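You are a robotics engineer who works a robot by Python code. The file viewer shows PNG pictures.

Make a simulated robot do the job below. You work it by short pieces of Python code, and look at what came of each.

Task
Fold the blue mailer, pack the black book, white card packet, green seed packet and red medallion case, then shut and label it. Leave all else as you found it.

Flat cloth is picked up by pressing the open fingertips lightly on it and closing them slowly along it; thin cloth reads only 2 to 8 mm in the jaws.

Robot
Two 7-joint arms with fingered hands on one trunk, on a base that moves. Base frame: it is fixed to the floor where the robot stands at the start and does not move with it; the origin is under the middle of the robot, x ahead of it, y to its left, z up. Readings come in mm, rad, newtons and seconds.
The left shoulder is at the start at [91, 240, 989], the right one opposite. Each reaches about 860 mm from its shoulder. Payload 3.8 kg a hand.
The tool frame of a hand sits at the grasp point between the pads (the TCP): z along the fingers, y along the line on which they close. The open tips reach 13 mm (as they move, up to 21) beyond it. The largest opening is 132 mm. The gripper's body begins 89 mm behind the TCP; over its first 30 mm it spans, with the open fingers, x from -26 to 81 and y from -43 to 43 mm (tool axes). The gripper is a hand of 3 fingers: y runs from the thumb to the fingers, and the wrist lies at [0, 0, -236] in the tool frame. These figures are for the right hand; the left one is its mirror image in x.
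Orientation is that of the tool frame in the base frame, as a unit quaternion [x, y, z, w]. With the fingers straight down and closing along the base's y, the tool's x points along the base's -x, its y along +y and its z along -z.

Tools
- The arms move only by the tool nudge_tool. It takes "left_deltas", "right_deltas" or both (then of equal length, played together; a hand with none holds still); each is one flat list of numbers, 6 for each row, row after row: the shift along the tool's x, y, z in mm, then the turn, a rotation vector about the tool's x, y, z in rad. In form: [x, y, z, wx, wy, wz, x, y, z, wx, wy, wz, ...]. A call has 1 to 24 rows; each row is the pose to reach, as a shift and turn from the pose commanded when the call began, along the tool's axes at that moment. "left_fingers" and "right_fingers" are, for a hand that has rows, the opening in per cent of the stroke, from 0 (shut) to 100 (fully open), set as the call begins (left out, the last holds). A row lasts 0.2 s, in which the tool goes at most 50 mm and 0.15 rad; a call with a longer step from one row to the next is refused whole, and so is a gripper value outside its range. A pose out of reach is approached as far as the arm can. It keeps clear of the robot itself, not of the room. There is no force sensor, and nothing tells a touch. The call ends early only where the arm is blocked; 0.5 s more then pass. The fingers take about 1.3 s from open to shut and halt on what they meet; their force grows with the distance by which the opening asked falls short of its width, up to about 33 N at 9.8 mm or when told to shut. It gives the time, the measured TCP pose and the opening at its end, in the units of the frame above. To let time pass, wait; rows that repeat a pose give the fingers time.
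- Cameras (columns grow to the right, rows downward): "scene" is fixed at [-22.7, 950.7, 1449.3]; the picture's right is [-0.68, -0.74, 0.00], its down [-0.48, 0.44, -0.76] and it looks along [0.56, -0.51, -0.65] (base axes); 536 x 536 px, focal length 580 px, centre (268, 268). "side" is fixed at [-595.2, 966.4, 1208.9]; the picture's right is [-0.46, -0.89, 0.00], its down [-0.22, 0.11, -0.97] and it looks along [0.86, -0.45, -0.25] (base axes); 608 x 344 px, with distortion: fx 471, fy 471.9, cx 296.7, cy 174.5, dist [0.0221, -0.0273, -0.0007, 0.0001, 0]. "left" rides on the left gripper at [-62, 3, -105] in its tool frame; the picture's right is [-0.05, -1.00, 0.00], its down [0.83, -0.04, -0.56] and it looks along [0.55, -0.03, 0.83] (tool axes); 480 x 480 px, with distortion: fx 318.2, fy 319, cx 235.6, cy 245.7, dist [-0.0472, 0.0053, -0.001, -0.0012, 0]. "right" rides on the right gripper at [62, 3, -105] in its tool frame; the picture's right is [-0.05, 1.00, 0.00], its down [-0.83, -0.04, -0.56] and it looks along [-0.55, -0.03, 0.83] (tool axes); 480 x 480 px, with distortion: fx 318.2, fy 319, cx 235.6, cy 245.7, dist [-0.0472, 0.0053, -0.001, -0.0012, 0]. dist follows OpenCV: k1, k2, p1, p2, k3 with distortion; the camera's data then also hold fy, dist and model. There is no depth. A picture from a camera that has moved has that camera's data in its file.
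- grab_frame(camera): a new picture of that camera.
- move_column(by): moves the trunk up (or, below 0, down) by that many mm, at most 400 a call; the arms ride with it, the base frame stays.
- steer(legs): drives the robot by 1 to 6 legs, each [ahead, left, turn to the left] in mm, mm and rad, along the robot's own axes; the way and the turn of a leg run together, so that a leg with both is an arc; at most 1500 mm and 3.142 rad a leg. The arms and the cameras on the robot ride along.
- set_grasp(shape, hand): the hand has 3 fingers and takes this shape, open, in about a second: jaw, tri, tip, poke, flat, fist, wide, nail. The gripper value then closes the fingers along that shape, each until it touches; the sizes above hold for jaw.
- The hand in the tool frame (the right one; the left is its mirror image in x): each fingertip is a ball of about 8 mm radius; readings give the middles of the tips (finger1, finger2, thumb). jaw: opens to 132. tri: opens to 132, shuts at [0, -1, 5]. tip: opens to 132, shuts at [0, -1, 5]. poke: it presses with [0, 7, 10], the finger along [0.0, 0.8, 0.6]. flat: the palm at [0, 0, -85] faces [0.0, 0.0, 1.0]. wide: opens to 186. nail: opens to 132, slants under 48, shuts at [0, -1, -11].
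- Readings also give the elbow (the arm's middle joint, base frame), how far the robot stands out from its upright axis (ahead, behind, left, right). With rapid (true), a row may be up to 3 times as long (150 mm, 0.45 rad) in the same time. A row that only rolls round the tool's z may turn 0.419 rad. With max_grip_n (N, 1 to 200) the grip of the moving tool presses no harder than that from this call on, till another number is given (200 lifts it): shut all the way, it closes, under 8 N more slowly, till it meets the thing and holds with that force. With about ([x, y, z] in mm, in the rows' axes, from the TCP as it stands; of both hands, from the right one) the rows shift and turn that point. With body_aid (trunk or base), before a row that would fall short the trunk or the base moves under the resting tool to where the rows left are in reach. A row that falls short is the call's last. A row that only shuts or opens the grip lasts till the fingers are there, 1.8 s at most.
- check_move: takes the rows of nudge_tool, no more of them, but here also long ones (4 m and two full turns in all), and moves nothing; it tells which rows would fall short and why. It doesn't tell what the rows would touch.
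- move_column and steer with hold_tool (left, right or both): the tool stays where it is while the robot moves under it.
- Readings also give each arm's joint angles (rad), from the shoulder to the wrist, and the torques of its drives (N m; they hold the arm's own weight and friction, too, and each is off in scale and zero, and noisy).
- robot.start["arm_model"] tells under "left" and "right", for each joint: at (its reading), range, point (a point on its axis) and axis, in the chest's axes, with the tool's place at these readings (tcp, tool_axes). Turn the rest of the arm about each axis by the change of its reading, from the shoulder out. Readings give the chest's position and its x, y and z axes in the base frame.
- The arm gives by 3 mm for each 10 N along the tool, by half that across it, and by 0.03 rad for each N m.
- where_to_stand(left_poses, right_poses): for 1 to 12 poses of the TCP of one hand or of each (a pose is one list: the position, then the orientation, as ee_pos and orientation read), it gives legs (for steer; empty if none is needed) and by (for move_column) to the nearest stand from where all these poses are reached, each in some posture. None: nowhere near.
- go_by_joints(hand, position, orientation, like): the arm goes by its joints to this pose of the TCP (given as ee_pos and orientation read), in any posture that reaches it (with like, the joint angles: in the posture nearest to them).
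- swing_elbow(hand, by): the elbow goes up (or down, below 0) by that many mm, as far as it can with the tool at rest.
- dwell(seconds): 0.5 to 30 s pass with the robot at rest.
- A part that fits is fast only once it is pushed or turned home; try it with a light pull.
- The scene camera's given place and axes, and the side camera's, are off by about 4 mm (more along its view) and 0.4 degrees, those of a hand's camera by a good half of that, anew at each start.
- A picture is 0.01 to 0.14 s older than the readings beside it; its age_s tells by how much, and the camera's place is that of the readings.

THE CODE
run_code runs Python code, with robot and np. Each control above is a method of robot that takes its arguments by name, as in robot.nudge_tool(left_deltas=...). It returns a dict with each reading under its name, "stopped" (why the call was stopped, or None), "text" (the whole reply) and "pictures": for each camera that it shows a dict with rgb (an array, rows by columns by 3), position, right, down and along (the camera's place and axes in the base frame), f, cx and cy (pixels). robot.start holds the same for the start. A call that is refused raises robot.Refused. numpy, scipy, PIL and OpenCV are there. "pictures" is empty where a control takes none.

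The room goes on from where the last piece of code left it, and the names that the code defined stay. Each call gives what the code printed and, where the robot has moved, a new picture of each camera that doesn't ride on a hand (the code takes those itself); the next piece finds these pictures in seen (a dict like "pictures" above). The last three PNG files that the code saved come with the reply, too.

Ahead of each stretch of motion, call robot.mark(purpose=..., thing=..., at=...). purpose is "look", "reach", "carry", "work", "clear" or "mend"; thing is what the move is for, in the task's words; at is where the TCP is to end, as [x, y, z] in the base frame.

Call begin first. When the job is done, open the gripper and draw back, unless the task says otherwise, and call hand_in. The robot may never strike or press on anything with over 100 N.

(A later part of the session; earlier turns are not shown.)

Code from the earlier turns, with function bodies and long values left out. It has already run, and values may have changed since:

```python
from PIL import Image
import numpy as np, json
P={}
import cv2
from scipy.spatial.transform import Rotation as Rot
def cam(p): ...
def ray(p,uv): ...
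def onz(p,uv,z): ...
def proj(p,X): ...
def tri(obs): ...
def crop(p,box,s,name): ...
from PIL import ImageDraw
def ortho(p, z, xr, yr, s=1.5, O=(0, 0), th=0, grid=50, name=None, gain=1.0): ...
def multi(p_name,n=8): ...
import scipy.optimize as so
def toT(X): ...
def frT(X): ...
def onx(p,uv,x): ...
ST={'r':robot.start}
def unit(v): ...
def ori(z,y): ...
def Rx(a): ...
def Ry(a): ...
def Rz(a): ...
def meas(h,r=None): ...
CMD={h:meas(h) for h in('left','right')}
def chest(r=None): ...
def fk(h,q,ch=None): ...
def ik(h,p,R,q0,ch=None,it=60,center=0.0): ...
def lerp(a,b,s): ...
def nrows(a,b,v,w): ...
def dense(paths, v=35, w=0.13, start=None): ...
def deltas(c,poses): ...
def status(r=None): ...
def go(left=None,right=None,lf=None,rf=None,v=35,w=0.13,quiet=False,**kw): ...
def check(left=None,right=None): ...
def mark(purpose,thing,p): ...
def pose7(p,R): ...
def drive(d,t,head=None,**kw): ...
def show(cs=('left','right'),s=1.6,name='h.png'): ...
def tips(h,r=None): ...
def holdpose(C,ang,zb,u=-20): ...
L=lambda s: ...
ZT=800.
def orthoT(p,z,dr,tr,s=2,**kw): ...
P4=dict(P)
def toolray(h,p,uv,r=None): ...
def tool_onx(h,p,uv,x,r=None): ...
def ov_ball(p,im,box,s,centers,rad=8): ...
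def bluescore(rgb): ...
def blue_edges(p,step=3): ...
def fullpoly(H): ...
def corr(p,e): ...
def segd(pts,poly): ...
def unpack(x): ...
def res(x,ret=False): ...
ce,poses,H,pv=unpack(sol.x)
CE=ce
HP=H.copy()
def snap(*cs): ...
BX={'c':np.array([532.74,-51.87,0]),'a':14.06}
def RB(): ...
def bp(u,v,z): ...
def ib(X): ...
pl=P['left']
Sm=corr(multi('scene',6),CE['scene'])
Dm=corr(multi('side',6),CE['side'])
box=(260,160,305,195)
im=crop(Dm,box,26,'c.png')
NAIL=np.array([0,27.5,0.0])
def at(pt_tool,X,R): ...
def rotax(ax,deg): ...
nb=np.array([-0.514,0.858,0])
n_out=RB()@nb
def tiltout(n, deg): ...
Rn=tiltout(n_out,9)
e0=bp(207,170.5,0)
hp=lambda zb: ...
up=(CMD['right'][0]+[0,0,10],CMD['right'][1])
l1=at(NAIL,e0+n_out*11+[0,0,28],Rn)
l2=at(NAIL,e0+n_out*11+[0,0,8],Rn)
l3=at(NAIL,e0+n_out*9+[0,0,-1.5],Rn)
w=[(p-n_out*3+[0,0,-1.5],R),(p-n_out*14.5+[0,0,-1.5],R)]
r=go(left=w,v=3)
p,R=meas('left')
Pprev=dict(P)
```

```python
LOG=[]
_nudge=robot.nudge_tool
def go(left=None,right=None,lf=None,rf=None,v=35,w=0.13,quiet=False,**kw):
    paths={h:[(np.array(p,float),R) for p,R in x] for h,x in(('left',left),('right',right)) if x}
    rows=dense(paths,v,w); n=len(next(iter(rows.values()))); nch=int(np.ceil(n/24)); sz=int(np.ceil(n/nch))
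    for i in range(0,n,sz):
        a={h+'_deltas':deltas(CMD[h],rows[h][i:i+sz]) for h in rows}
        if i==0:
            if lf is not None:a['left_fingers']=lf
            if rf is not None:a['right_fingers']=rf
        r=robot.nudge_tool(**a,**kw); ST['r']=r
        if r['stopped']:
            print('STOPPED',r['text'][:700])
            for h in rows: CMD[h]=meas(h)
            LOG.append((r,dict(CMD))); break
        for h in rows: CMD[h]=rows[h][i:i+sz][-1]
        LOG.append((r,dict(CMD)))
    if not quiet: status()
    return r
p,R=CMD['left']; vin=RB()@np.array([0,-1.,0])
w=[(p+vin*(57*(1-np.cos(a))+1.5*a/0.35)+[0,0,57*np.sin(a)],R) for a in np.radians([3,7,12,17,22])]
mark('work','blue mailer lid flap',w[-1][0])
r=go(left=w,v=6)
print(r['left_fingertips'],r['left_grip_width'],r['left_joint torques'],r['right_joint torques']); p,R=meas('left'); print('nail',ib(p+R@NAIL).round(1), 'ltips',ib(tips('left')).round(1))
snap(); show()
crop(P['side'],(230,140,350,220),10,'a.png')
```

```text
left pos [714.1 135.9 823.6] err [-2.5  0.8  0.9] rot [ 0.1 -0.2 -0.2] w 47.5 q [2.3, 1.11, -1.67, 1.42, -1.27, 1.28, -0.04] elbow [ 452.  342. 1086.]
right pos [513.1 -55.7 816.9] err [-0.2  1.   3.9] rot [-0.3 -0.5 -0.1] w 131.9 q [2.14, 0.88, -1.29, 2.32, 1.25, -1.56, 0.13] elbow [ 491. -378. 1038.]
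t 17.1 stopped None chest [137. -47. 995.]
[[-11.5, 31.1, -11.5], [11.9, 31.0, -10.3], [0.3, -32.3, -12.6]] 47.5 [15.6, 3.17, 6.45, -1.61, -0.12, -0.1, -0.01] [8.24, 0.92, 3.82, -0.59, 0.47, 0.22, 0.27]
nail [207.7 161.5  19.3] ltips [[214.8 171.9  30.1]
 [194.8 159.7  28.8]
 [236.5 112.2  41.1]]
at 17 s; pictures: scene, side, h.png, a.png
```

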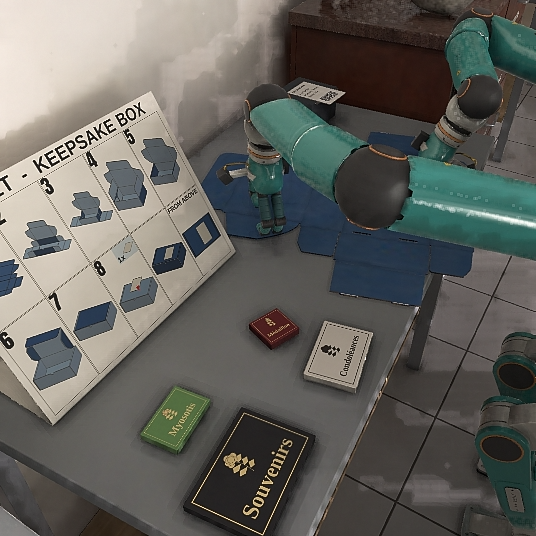

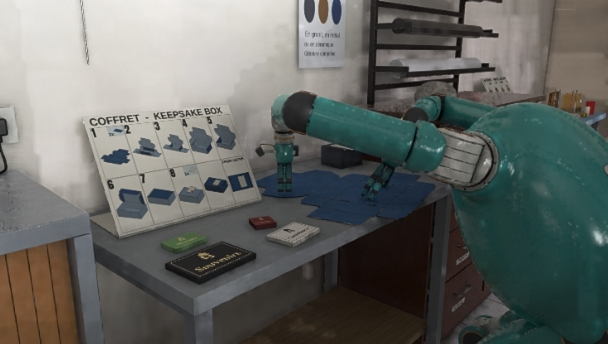

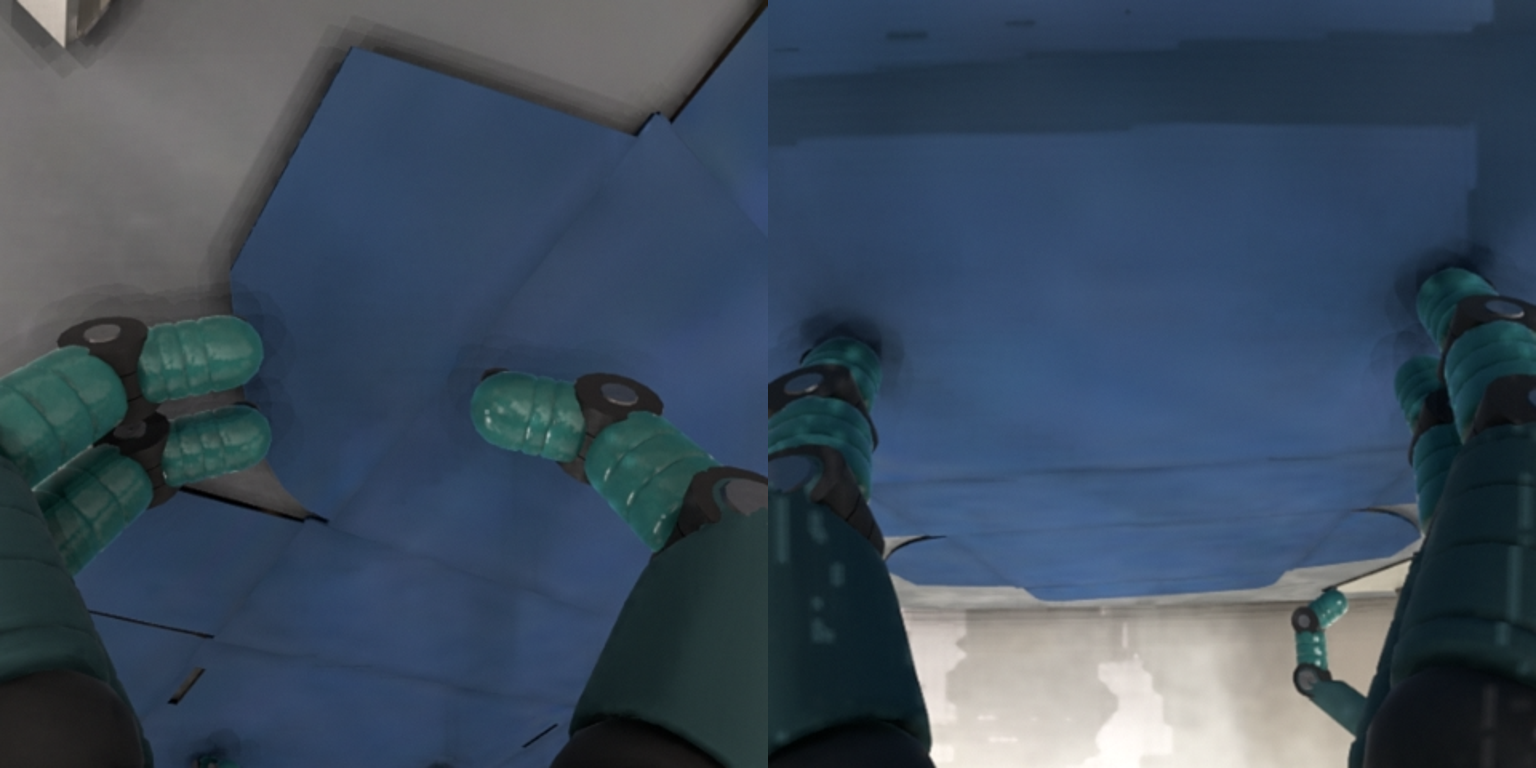

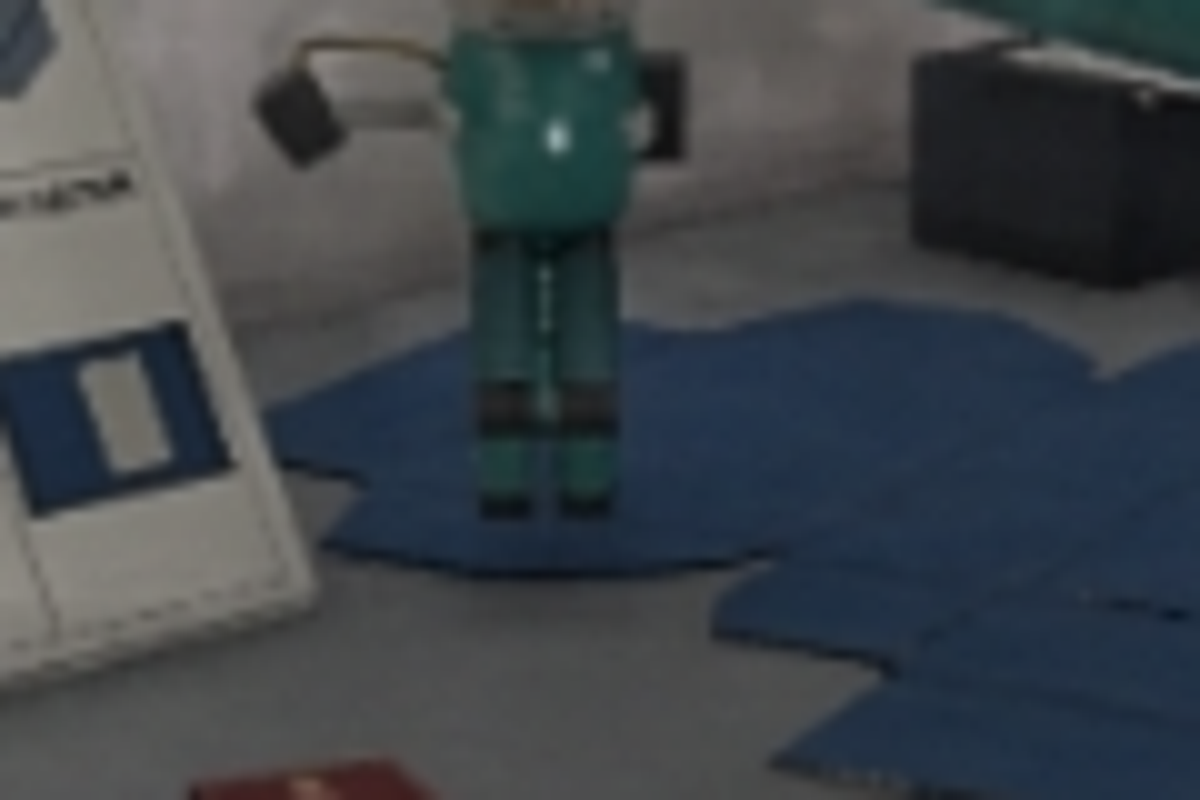

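```python
P5=dict(P)
def fitpose(views,x0,freez=True,poly=None):
    poly=fullpoly(HP) if poly is None else poly
    U=[]
    for p in views:
        e=blue_edges(p,3); R,K,d,cc=cam(p); U.append(cv2.undistortPoints(e.reshape(-1,1,2),K,d).reshape(-1,2)*K[0,0])
    def f(x):
        W=frT(np.c_[poly,np.zeros(len(poly))]@Rz(x[2]).T+[x[0],x[1],x[3] if freez else x0[3]]); o=[]
        for p,u in zip(views,U):
            R,K,d,cc=cam(p); Y=(W-cc)@R.T; Y[:,2]=np.maximum(Y[:,2],5); o.append(segd(u,Y[:,:2]/Y[:,2:]*K[0,0]))
        return np.concatenate(o)
    s=so.least_squares(f,x0,loss='cauchy',f_scale=3); s=so.least_squares(f,s.x,loss='cauchy',f_scale=0.7); return s.x.round(2),np.median(np.abs(s.fun)).round(2)
x0=[532.7,-51.9,14.06,803]
for nm,v in [('hover',[corr(P4['left'],CE['left'])]),('down',[Pprev['left']]),('lifted',[P5['left']]),('right',[P5['right']]),('scene',[P5['scene']]),('all',[P5['left'],P5['scene'],P5['side']])]: print(nm,fitpose(v,x0))
crop(Pprev['left'],(380,60,480,140),12,'a.png'); crop(Pprev['left'],(60,310,260,480),6,'b.png')
crop(P5['right'],(320,330,440,440),9,'c.png')
```

```text
hover (array([532.54, -53.52,  14.28, 803.01]), np.float64(0.38))
down (array([533.07, -52.75,  14.24, 803.2 ]), np.float64(0.26))
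lifted (array([533.59, -52.77,  13.63, 804.05]), np.float64(0.33))
right (array([530.79, -48.87,  12.83, 803.98]), np.float64(0.39))
scene (array([532.3 , -52.39,  13.53, 803.83]), np.float64(0.21))
all (array([533.3 , -52.47,  13.55, 803.8 ]), np.float64(0.35))
at 17 s; pictures: a.png, b.png, c.png
```

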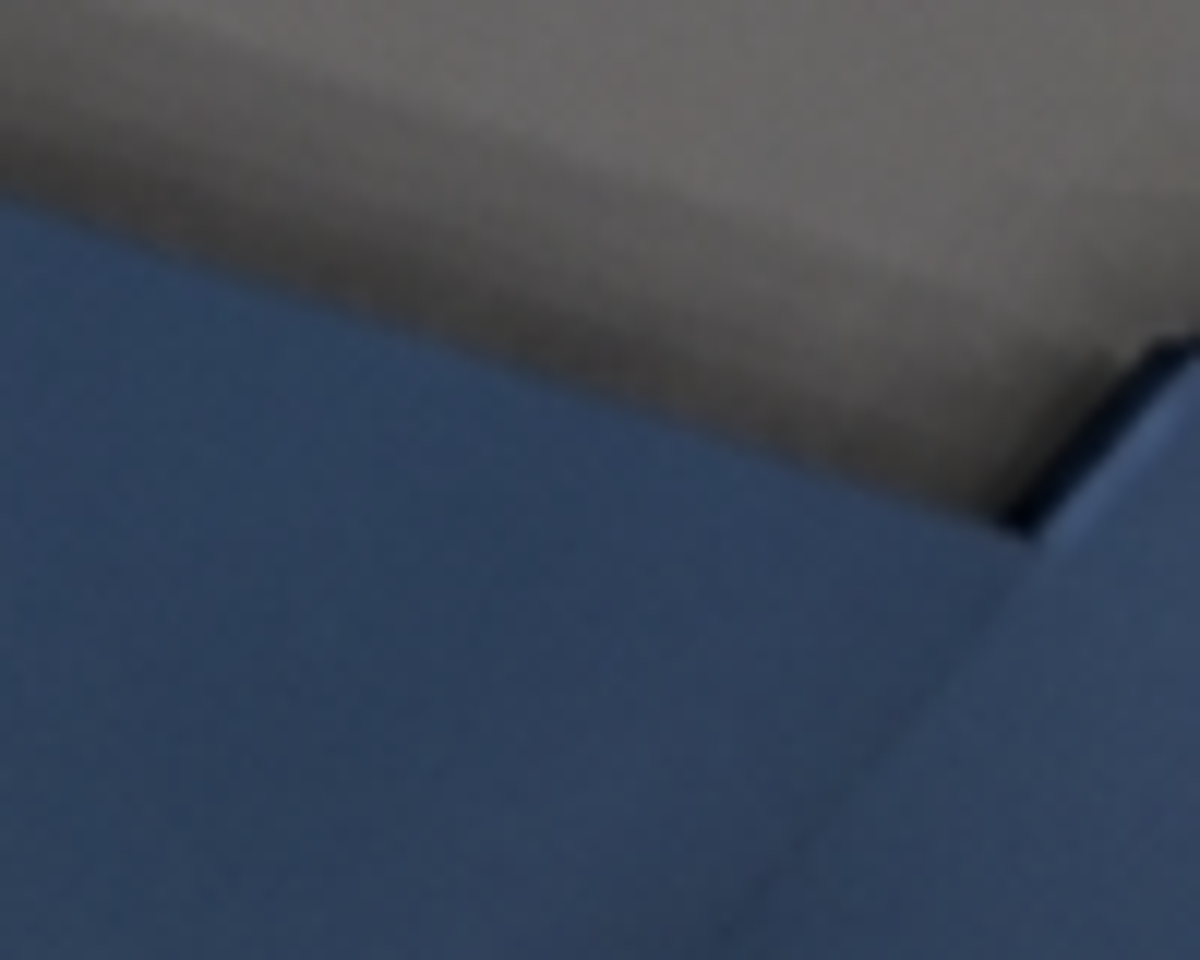

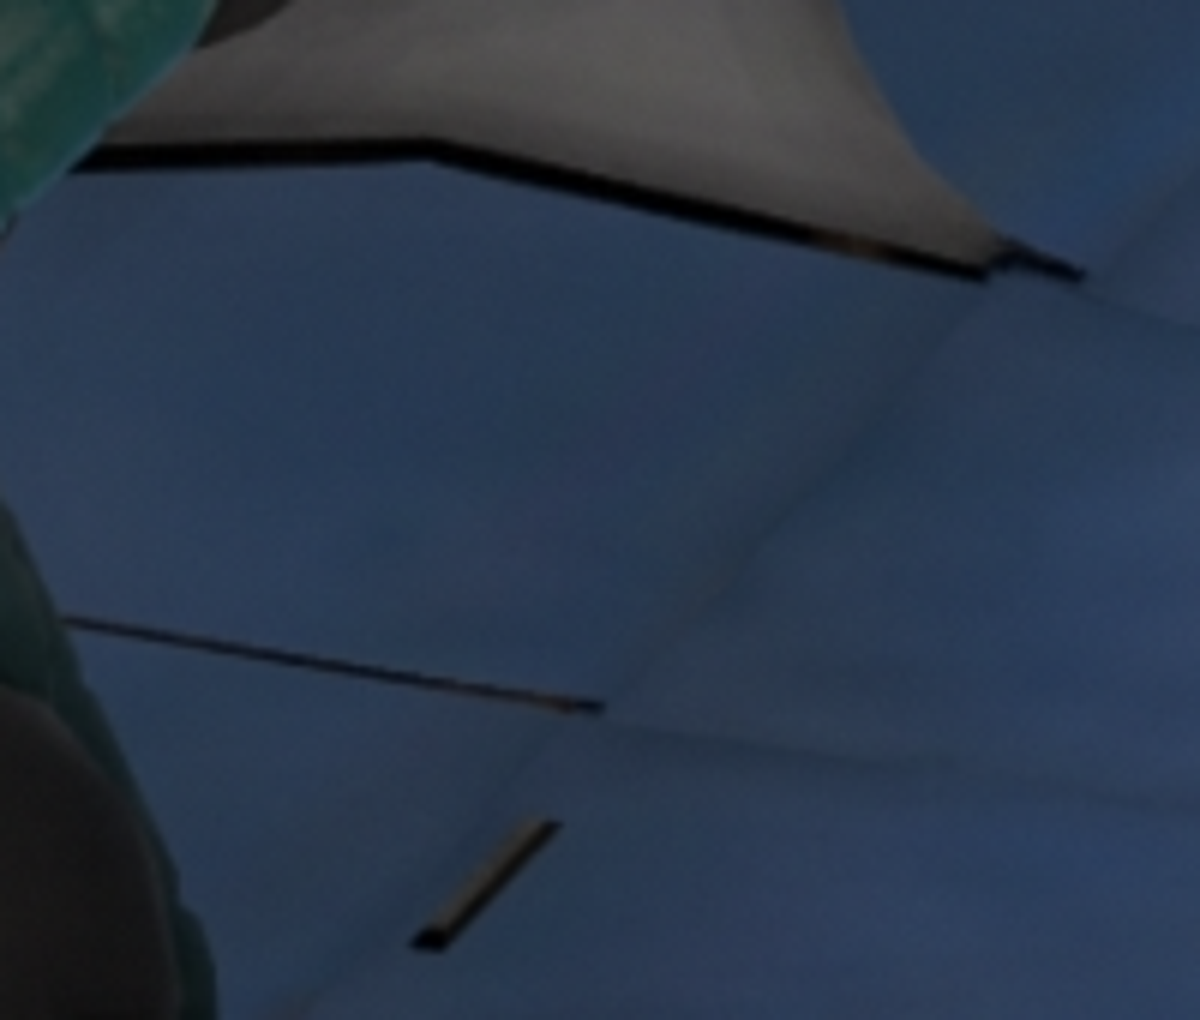

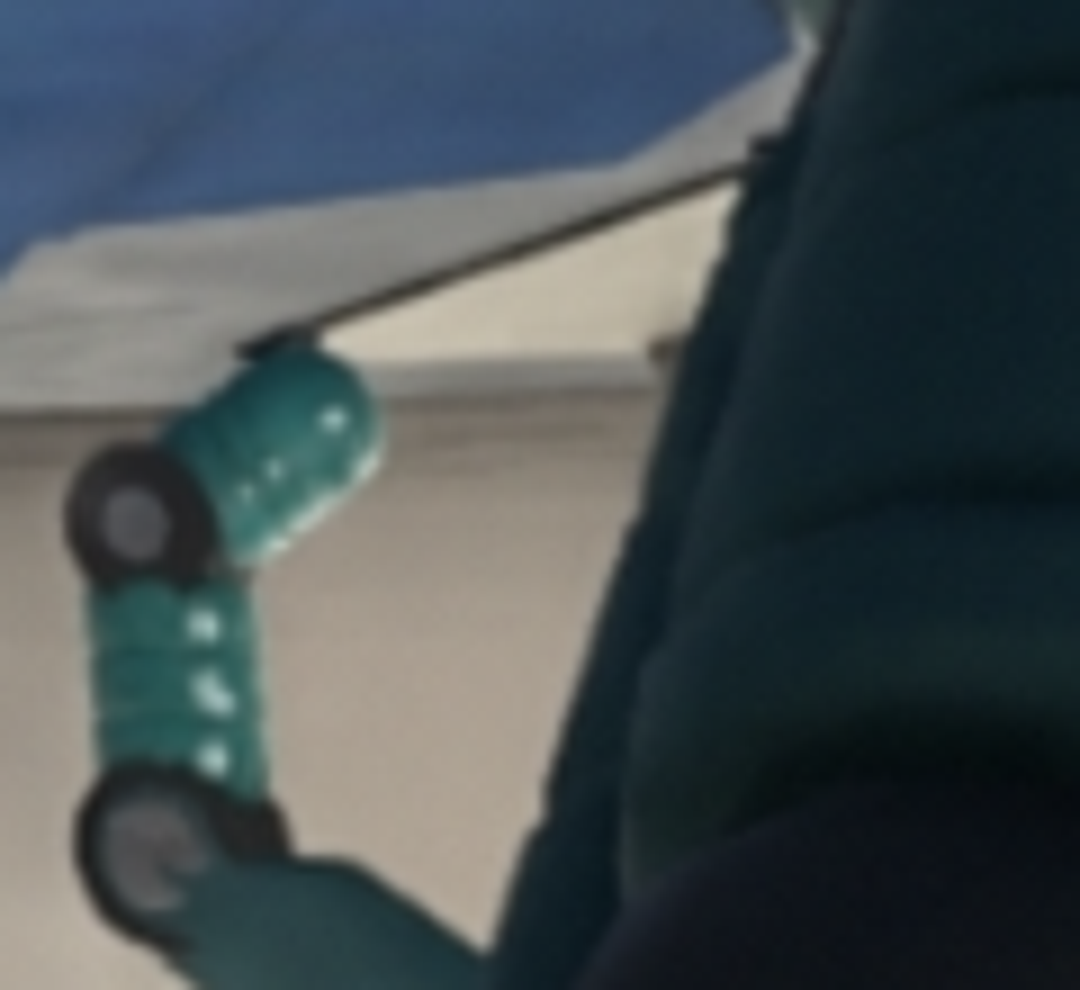

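```python
def jac(h,r):
    p,R,pts,ax=fk(h,r[h+'_joint angles'],chest(r)); return np.cross(ax,(p-pts)/1000),ax
def dforce(h,r,tau0):
    Jv,ax=jac(h,r); d=np.array(r[h+'_joint torques'])-tau0; w=1/np.array([.5,.5,.4,.3,.12,.12,.12])
    return -np.linalg.lstsq(Jv*w[:,None],d*w,rcond=None)[0]
r=ST['r']; Jv,ax=jac('left',r); print(Jv.round(3))
d=np.array([14.87,2.31,6.07,-0.88,-0.08,-0.67,0.08])-np.array(r['left_joint torques']); w=1/np.array([.5,.5,.4,.3,.12,.12,.12])
print('force on hand',-np.linalg.lstsq(Jv*w[:,None],d*w,rcond=None)[0])
Jv,ax=jac('right',r); print(Jv.round(3))
BX['c']=np.array([533.0,-52.4,0]);BX['a']=13.55
```

```text
[[ 0.157 -0.164  0.536]
 [ 0.089  0.479  0.126]
 [ 0.088 -0.286  0.338]
 [-0.277 -0.218 -0.102]
 [-0.155 -0.165  0.001]
 [-0.17   0.16  -0.037]
 [ 0.    -0.     0.   ]]
force on hand [-1.69588312  2.17525099  2.95153844]
[[ 0.119  0.117  0.37 ]
 [ 0.263 -0.314  0.085]
 [ 0.045  0.205  0.331]
 [-0.316 -0.007 -0.04 ]
 [-0.199 -0.078 -0.102]
 [-0.084  0.221 -0.006]
 [ 0.    -0.     0.   ]]
at 17 s; pictures: none, as the robot has not moved
```

```python
tauL=np.array(ST['r']['left_joint torques'])
n_out=RB()@nb; Rn=tiltout(n_out,4); e0=bp(207,170.5,0)
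off=np.array([1.8,-1.3,0])
l1=at(NAIL,e0+off+n_out*9+[0,0,12],Rn); l2=at(NAIL,e0+off+n_out*8+[0,0,2],Rn); l3=at(NAIL,e0+off+n_out*7+[0,0,-5],Rn)
pr,Rr=CMD['right']
mark('mend','blue mailer lid flap',l3[0])
r=go(left=[l1,l2,l3],right=[(pr-[0,0,k],Rr) for k in(1,2,3)],v=[10,6,4])
print(r['left_fingertips'],r['left_grip_width'],dforce('left',r,tauL).round(1),r['right_joint torques']); p,R=meas('left'); print('nail',ib(p+R@NAIL).round(1), 'ltips',ib(tips('left')).round(1))
snap(); show()
```

```text
left pos [708.9 146.7 799.5] err [-1.5  0.7  2.6] rot [ 0.1 -0.  -0.1] w 47.8 q [2.27, 1.07, -1.7, 1.38, -1.27, 1.33, -0.06] elbow [ 461.  335. 1076.]
right pos [513.4 -55.9 816.8] err [0.1 0.8 6.8] rot [-0.3 -0.6 -0. ] w 131.7 q [2.14, 0.88, -1.29, 2.32, 1.25, -1.56, 0.13] elbow [ 491. -378. 1038.]
t 18.8 stopped None chest [135. -47. 995.]
[[-11.5, 31.1, -11.5], [11.9, 30.1, -11.1], [0.3, -32.3, -12.6]] 47.8 [-0.2  2.   4.7] [7.17, 0.76, 2.53, -0.71, 0.44, 0.27, 0.35]
nail [203.6 175.9  -2.4] ltips [[211.3 185.6   8.8]
 [191.7 172.7   8.5]
 [233.5 125.3  14.3]]
at 19 s; pictures: scene, side, h.png
```

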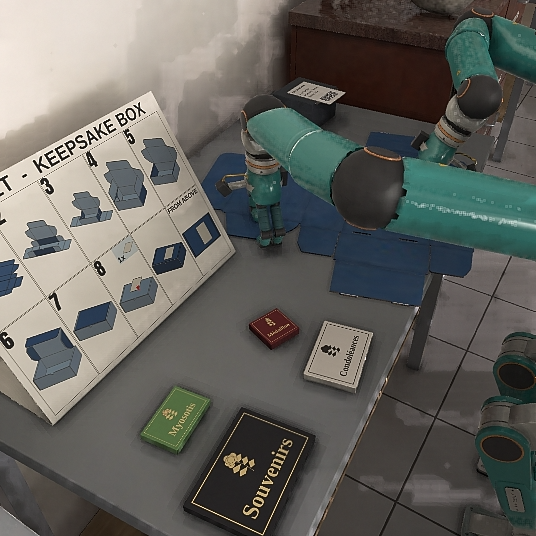

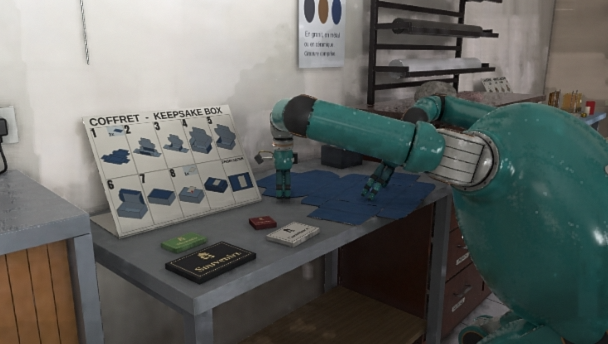

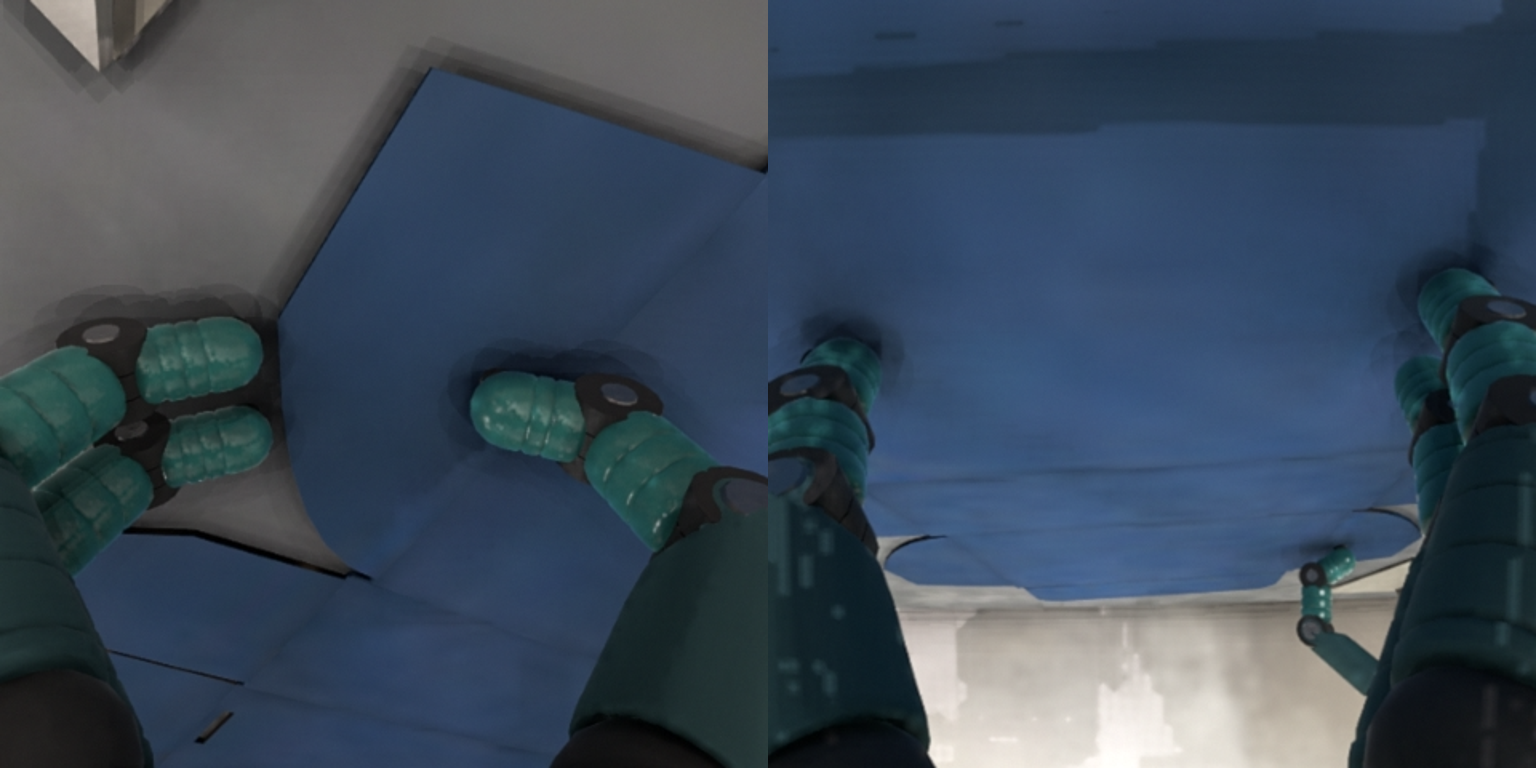

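```python
p,R=CMD['left']; pr,Rr=CMD['right']
w=[(p-n_out*4+[0,0,-1.5],R),(p-n_out*12+[0,0,-1.5],R)]
mark('work','blue mailer lid flap',w[-1][0])
r=go(left=w,right=[(pr-[0,0,4],Rr)]*2,v=3)
print(r['left_fingertips'],r['left_grip_width'],dforce('left',r,tauL).round(1),r['right_joint torques']); p,R=meas('left'); print('nail',ib(p+R@NAIL).round(1), 'ltips',ib(tips('left')).round(1))
Pprev=dict(P); snap(); show()
print(fitpose([P['left']],x0),fitpose([Pprev['left']],x0))
a=crop(Pprev['right'],(320,310,440,400),6,'a.png');b=crop(P['right'],(320,310,440,400),6,'a.png');o=Image.new('RGB',(1440,540));o.paste(a,(0,0));o.paste(b,(720,0));o.save('a.png')
crop(P['left'],(90,150,270,330),6,'b.png')
```

```text
left pos [715.  140.3 799.9] err [-3.8  2.9  4.5] rot [0.3 0.1 0.2] w 49.0 q [2.27, 1.03, -1.69, 1.32, -1.26, 1.34, -0.07] elbow [ 465.  324. 1074.]
right pos [513.2 -55.8 816.9] err [-0.1  1.  10.9] rot [ 0.  -0.8 -0.2] w 132.0 q [2.13, 0.88, -1.29, 2.32, 1.24, -1.56, 0.13] elbow [ 492. -377. 1037.]
t 20.3 stopped None chest [137. -47. 996.]
[[-12.4, 33.7, -10.3], [11.4, 33.8, -10.6], [0.3, -32.3, -12.6]] 49.0 [-5.   4.5  7. ] [3.8, -0.3, -1.54, -0.07, 2.0, 0.63, 0.31]
nail [207.9 168.2  -1.9] ltips [[215.  180.4   8. ]
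 [194.6 168.2   8.3]
 [238.1 117.6  14.6]]
(array([532.53, -53.3 ,  13.32, 801.35]), np.float64(1.04)) (array([532.7 , -51.9 ,  14.06, 803.  ]), np.float64(6.19))
at 20 s; pictures: scene, side, h.png, a.png, b.png
```

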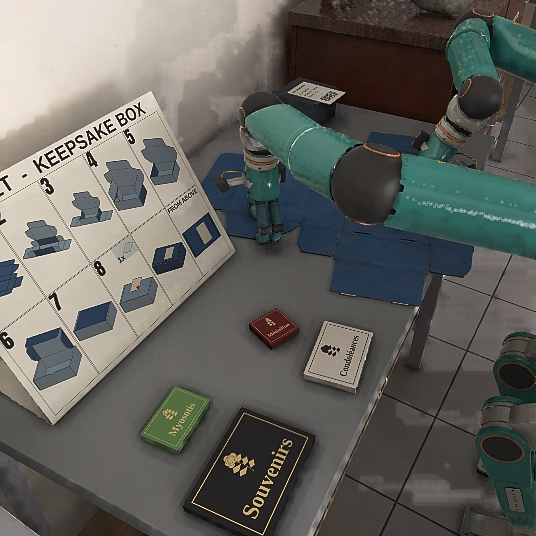

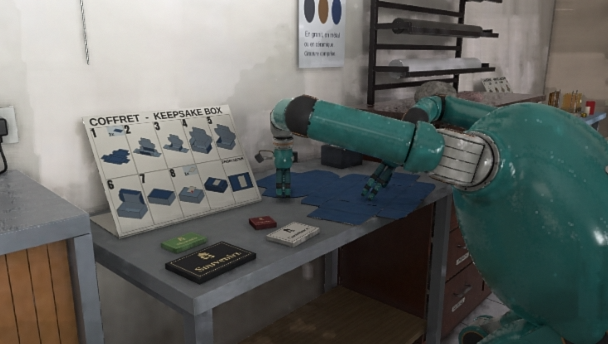

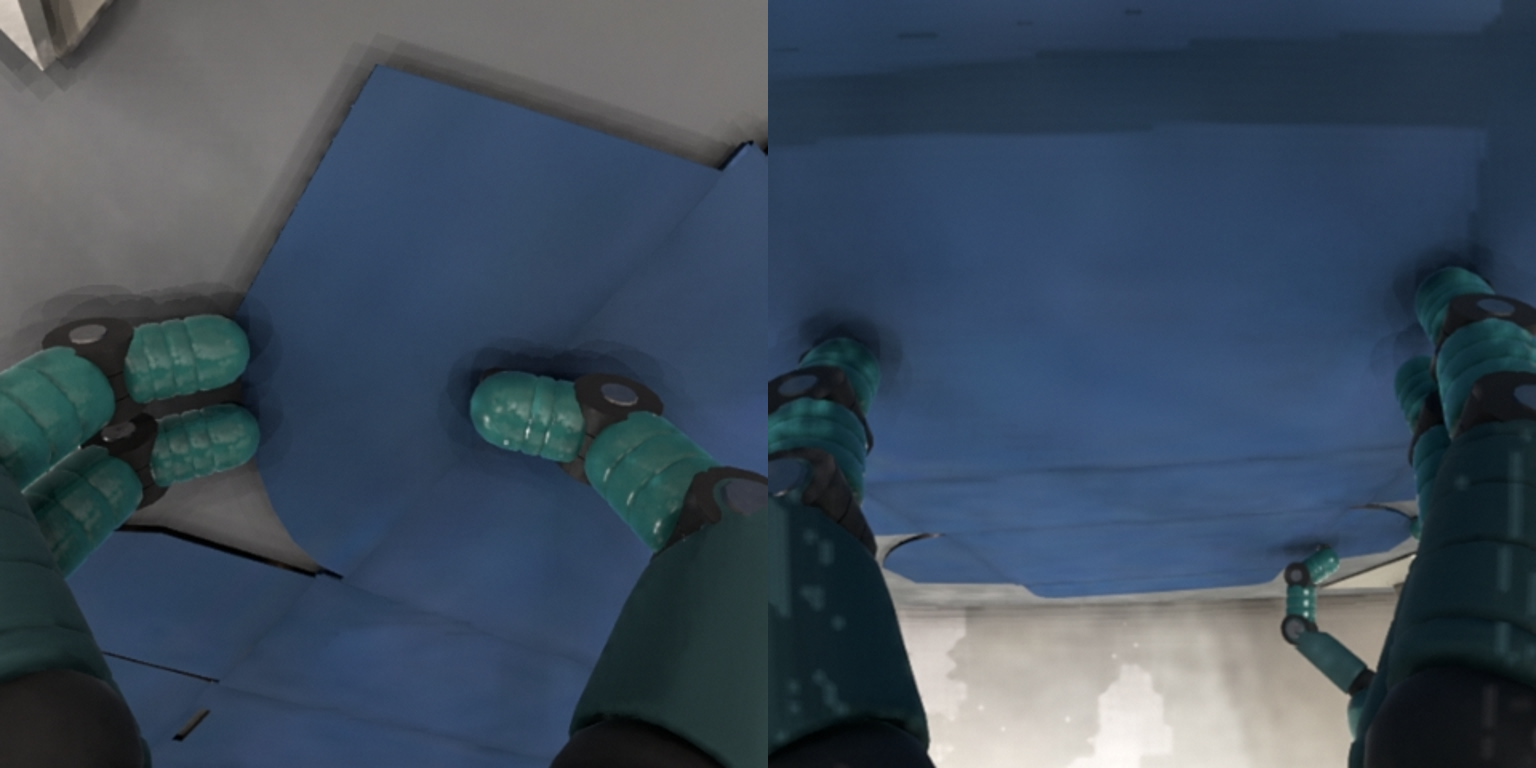

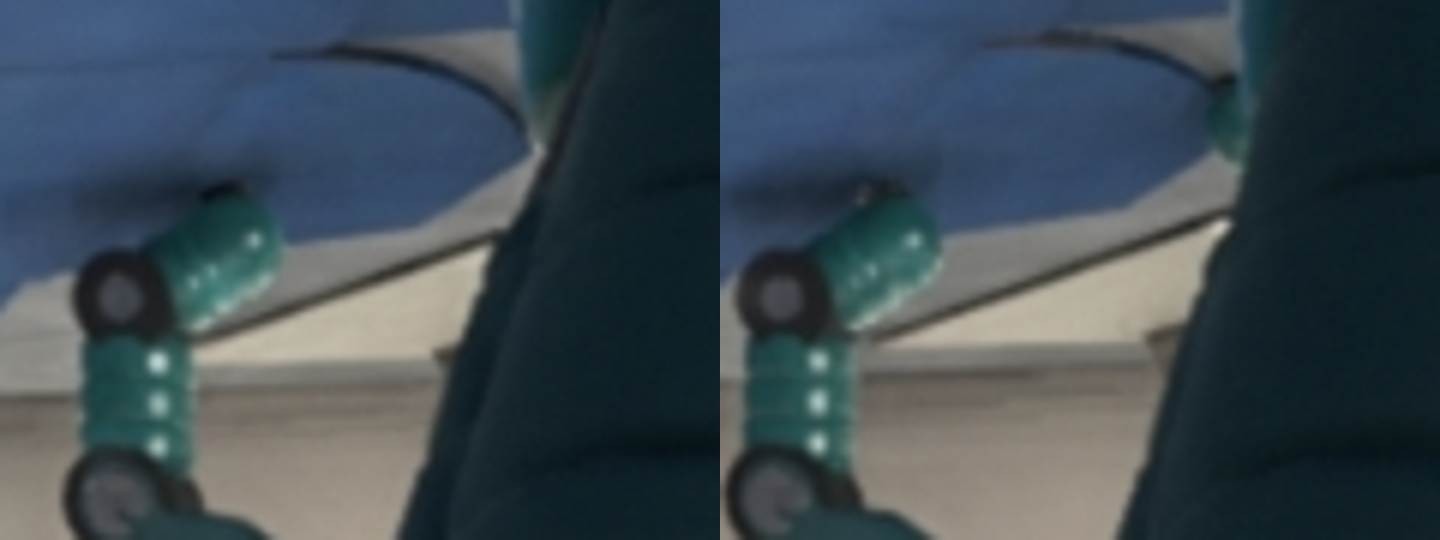

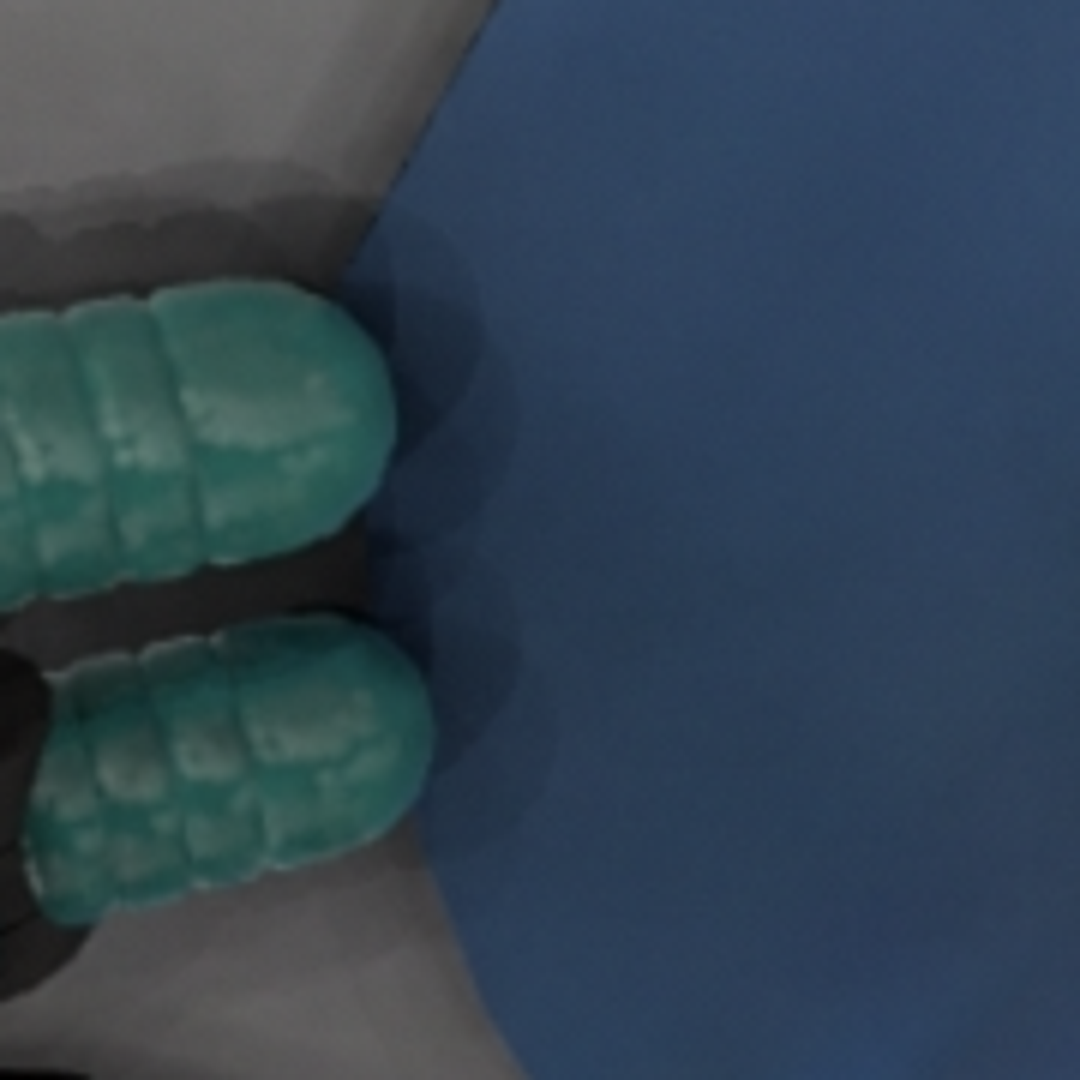

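```python
p,R=CMD['left']; vin=RB()@np.array([0,-1.,0])
w=[(p+[0,0,4],R)]+[(p+vin*(57*(1-np.cos(a)))+[0,0,4+57*np.sin(a)],R) for a in np.radians([2,5,10,16])]
mark('work','blue mailer lid flap',w[-1][0])
r=go(left=w,v=5)
print(r['left_fingertips'],r['left_grip_width'],dforce('left',r,tauL).round(1),r['right_joint torques']); p,R=meas('left'); print('nail',ib(p+R@NAIL).round(1), 'ltips',ib(tips('left')).round(1))
snap(); show()
crop(P['side'],(230,140,350,220),8,'a.png')
```

```text
left pos [715.5 137.5 813.7] err [-3.8  2.3 -1.4] rot [ 0.1  0.1 -0.1] w 47.3 q [2.29, 1.03, -1.68, 1.32, -1.26, 1.37, -0.07] elbow [ 467.  321. 1080.]
right pos [515.3 -55.8 817.1] err [ 1.9  1.  11.1] rot [-0.1 -0.8 -0.6] w 131.9 q [2.13, 0.88, -1.29, 2.32, 1.24, -1.56, 0.14] elbow [ 492. -376. 1037.]
t 22.0 stopped None chest [136. -46. 996.]
[[-12.0, 31.5, -9.9], [12.5, 29.9, -11.2], [0.3, -32.3, -12.6]] 47.3 [-1.5  2.4 -1.1] [3.53, -0.05, -1.01, 0.16, 1.92, 0.91, 0.03]
nail [207.9 165.4  11.8] ltips [[215.8 175.6  21.4]
 [195.6 161.8  22.8]
 [237.8 114.8  28.5]]
at 22 s; pictures: scene, side, h.png, a.png
```

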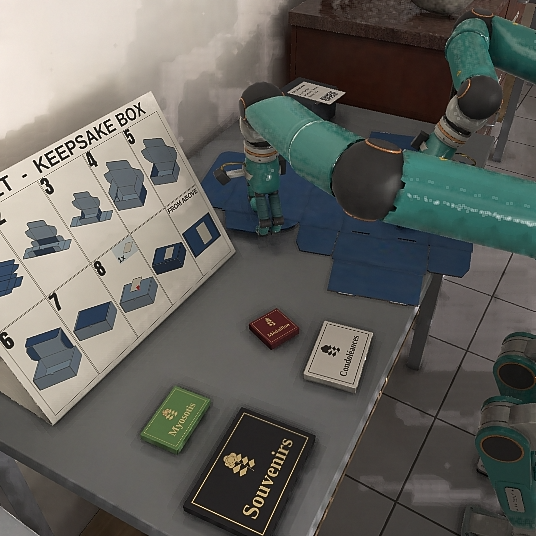

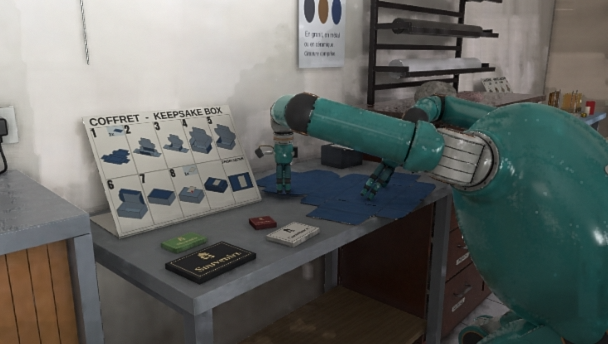

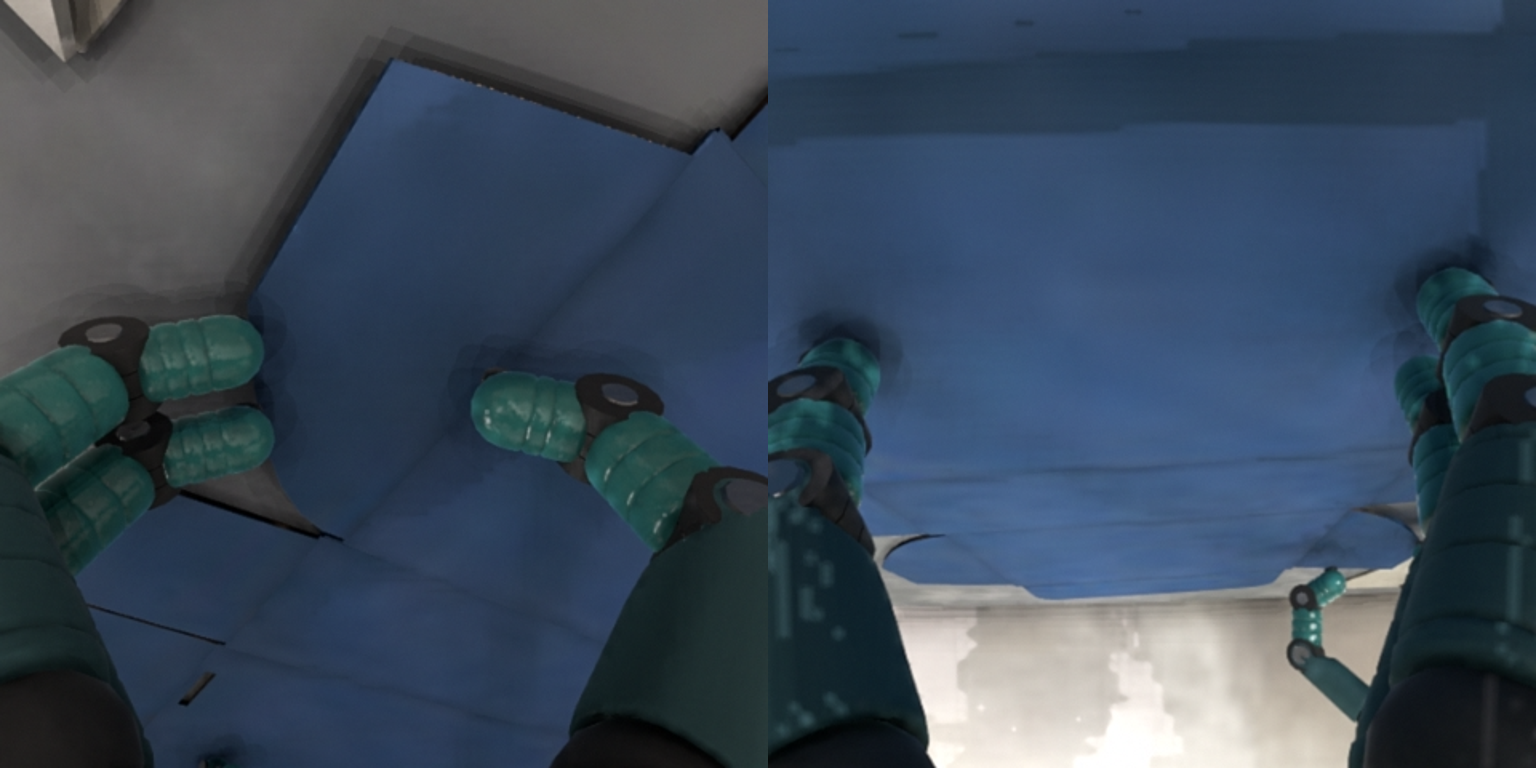

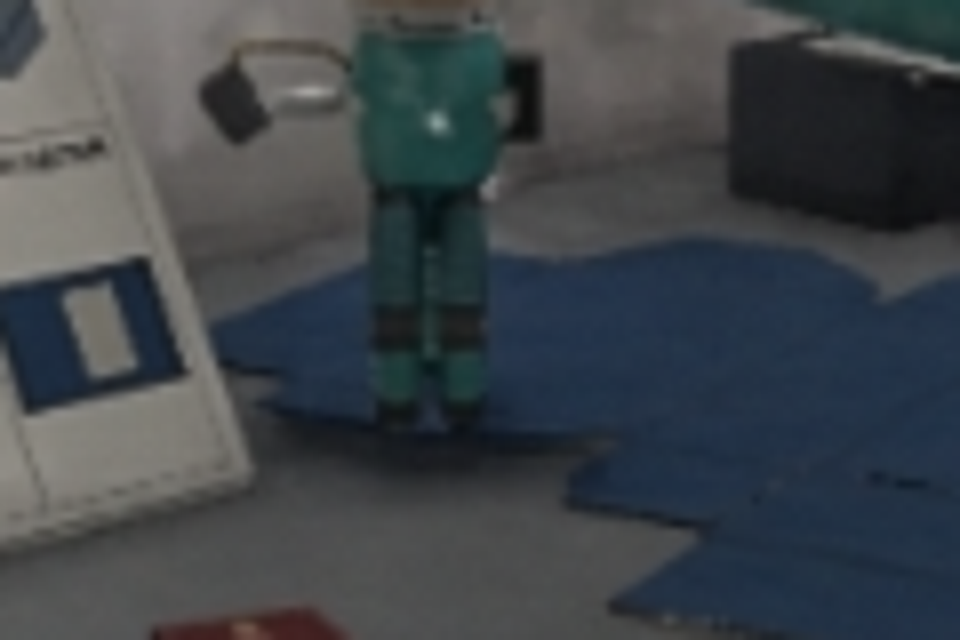

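```python
ZT=800.; TK=2.4
def mir(pl): return [(u,-v) for u,v in pl][::-1]
PAN={}
def addp(n,parent,poly,hp_,ax): PAN[n]=dict(parent=parent,poly=np.array(poly,float),hp=np.array(list(hp_)+[TK/2]),ax=np.array(ax,float))
addp('base',None,[(-80,-122.5),(80,-122.5),(80,122.5),(-80,122.5)],(0,0),(0,0,1))
addp('front','base',[(-80,-120.5),(-80,120.5),(-156.3,120.5),(-156.3,10),(-146,0),(-156.3,-10),(-156.3,-120.5)],(-80,0),(0,1,0))
addp('back','base',[(80,-120.5),(156.3,-120.5),(156.3,120.5),(80,120.5)],(80,0),(0,-1,0))
addp('lid','back',[(156.3,-113),(310,-113),(310,113),(156.3,113)],(156.3,0),(0,-1,0))
addp('tuck','lid',[(310,-106.8),(368,-106.3),(376,-101.2),(381.5,-92),(381.5,92),(376,101.2),(368,106.3),(310,106.8)],(310,0),(0,-1,0))
ear=[(81.6,120.5),(154.2,120.5),(151,169.4),(138.5,194.2),(86,194.2),(81.6,190)]
flap=[(158.5,113),(303,113),(278.9,180.4),(223.6,180.4),(196.7,164.3),(177.3,148.5),(165.7,133.8),(159.5,120)]
side=[(-79.5,122.5),(79.5,122.5),(79.5,200),(-79.5,200)]; spine=[(-76,200),(76,200),(76,206),(-76,206)]; inner=[(-76,206),(76,206),(72.7,283.2),(-72.7,283.2)]
for s,n in((1,'L'),(-1,'R')):
    m=(lambda x:x) if s>0 else mir
    addp('bear'+n,'back',m(ear),(0,120.5*s),(s,0,0)); addp('fear'+n,'front',m([(-u,v) for u,v in ear]),(0,120.5*s),(s,0,0))
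    addp('flap'+n,'lid',m(flap),(0,113*s),(s,0,0)); addp('side'+n,'base',m(side),(0,122.5*s),(s,0,0))
    addp('spine'+n,'side'+n,m(spine),(0,200*s),(s,0,0)); addp('inner'+n,'spine'+n,m(inner),(0,206*s),(s,0,0))
ANG={n:0. for n in PAN}
def xf(n,A=None):
    A=A or ANG; d=PAN[n]
    if d['parent'] is None: return np.eye(3),np.zeros(3)
    R,t=xf(d['parent'],A); Ri=rotax(d['ax'],A[n]); return R@Ri,t+R@(d['hp']-Ri@d['hp'])
def ppt(n,u,v,w=TK/2,A=None):   # point of a panel (flat coordinates; w: height over its outer face) in table frame
    R,t=xf(n,A); return bp(*(R@np.array([u,v,w])+t))
def pR(n,A=None): return RB()@xf(n,A)[0]
def ppoly(n,A=None,w=TK):
    R,t=xf(n,A); X=np.c_[PAN[n]['poly'],np.full(len(PAN[n]['poly']),w)]@R.T+t; return X@RB().T+[BX['c'][0],BX['c'][1],ZT]
def overlay(c,box=None,s=2,name=None,A=None,p=None,gain=1.3,only=None):
    p=p or P[c]; box=box or (0,0,p['rgb'].shape[1],p['rgb'].shape[0])
    im=Image.fromarray(np.clip(p['rgb']*float(gain),0,255).astype(np.uint8)).crop(box); im=im.resize((int(im.width*s),int(im.height*s)),Image.BICUBIC); d=ImageDraw.Draw(im,'RGBA')
    for n in (only or PAN):
        X=ppoly(n,A); X=np.concatenate([np.linspace(X[i],X[(i+1)%len(X)],12) for i in range(len(X))]); uv=(proj(p,frT(X))+.5-box[:2])*s
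        for a,b in zip(uv[:-1],uv[1:]):
            if min(a.min(),b.min())>-3000: d.line([tuple(a),tuple(b)],fill=(255,200,0,170))
    if name: im.save(name)
    return im
def fitart(views,free,names=None,pose=True,step=3,verbose=True,scales=(4,1)):
    # fit box pose and fold angles to the blue outline
    U=[]
    for p in views:
        e=blue_edges(p,step); R,K,d,cc=cam(p); U.append(cv2.undistortPoints(e.reshape(-1,1,2),K,d).reshape(-1,2)*K[0,0])
    b0=(BX['c'].copy(),BX['a']); xs=np.r_[b0[0][:2],b0[1],[ANG[n] for n in free]]
    def f(x):
        if pose: BX['c']=np.array([x[0],x[1],0]);BX['a']=x[2]
        for n,a in zip(free,x[3:]): ANG[n]=a
        W=[frT(ppoly(n,None,TK*0.75)) for n in (names or PAN)]; a=np.concatenate(W); b=np.concatenate([np.roll(w,-1,0) for w in W]); o=[]
        for p,u in zip(views,U):
            R,K,d,cc=cam(p); A_=(a-cc)@R.T; B_=(b-cc)@R.T; ok=(A_[:,2]>8)&(B_[:,2]>8); A_=A_[ok,:2]/A_[ok,2:]*K[0,0]; B_=B_[ok,:2]/B_[ok,2:]*K[0,0]
            ab=B_-A_; ap=u[:,None]-A_[None]; t=np.clip((ap*ab).sum(-1)/((ab*ab).sum(-1)+1e-9),0,1); dd=np.linalg.norm(ap-t[...,None]*ab,axis=-1); k=dd.argmin(1); i=np.arange(len(u))
            o.append(dd[i,k]*np.sign(ab[k,0]*ap[i,k,1]-ab[k,1]*ap[i,k,0]))
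        return np.r_[np.concatenate(o),(x-xs)*0.02]
    x=xs
    for sc in scales: s=so.least_squares(f,x,loss='cauchy',f_scale=sc,max_nfev=40); x=s.x
    f(x)
    if verbose: print('box',BX['c'][:2].round(1),round(BX['a'],2),{n:round(ANG[n],1) for n in free},'med',np.median(np.abs(s.fun)).round(2))
ANG['flapL']=12
fitart([P['left'],P['scene'],P['right']],['flapL','back'])
overlay('left',s=2,name='a.png'); overlay('scene',(190,120,490,320),4,'b.png'); overlay('right',(200,280,480,420),4,'c.png')
```

```text
box [533.  -52.4] 13.55 {'flapL': np.float64(17.4), 'back': np.float64(0.8)} med 2.01
at 22 s; pictures: a.png, b.png, c.png
```

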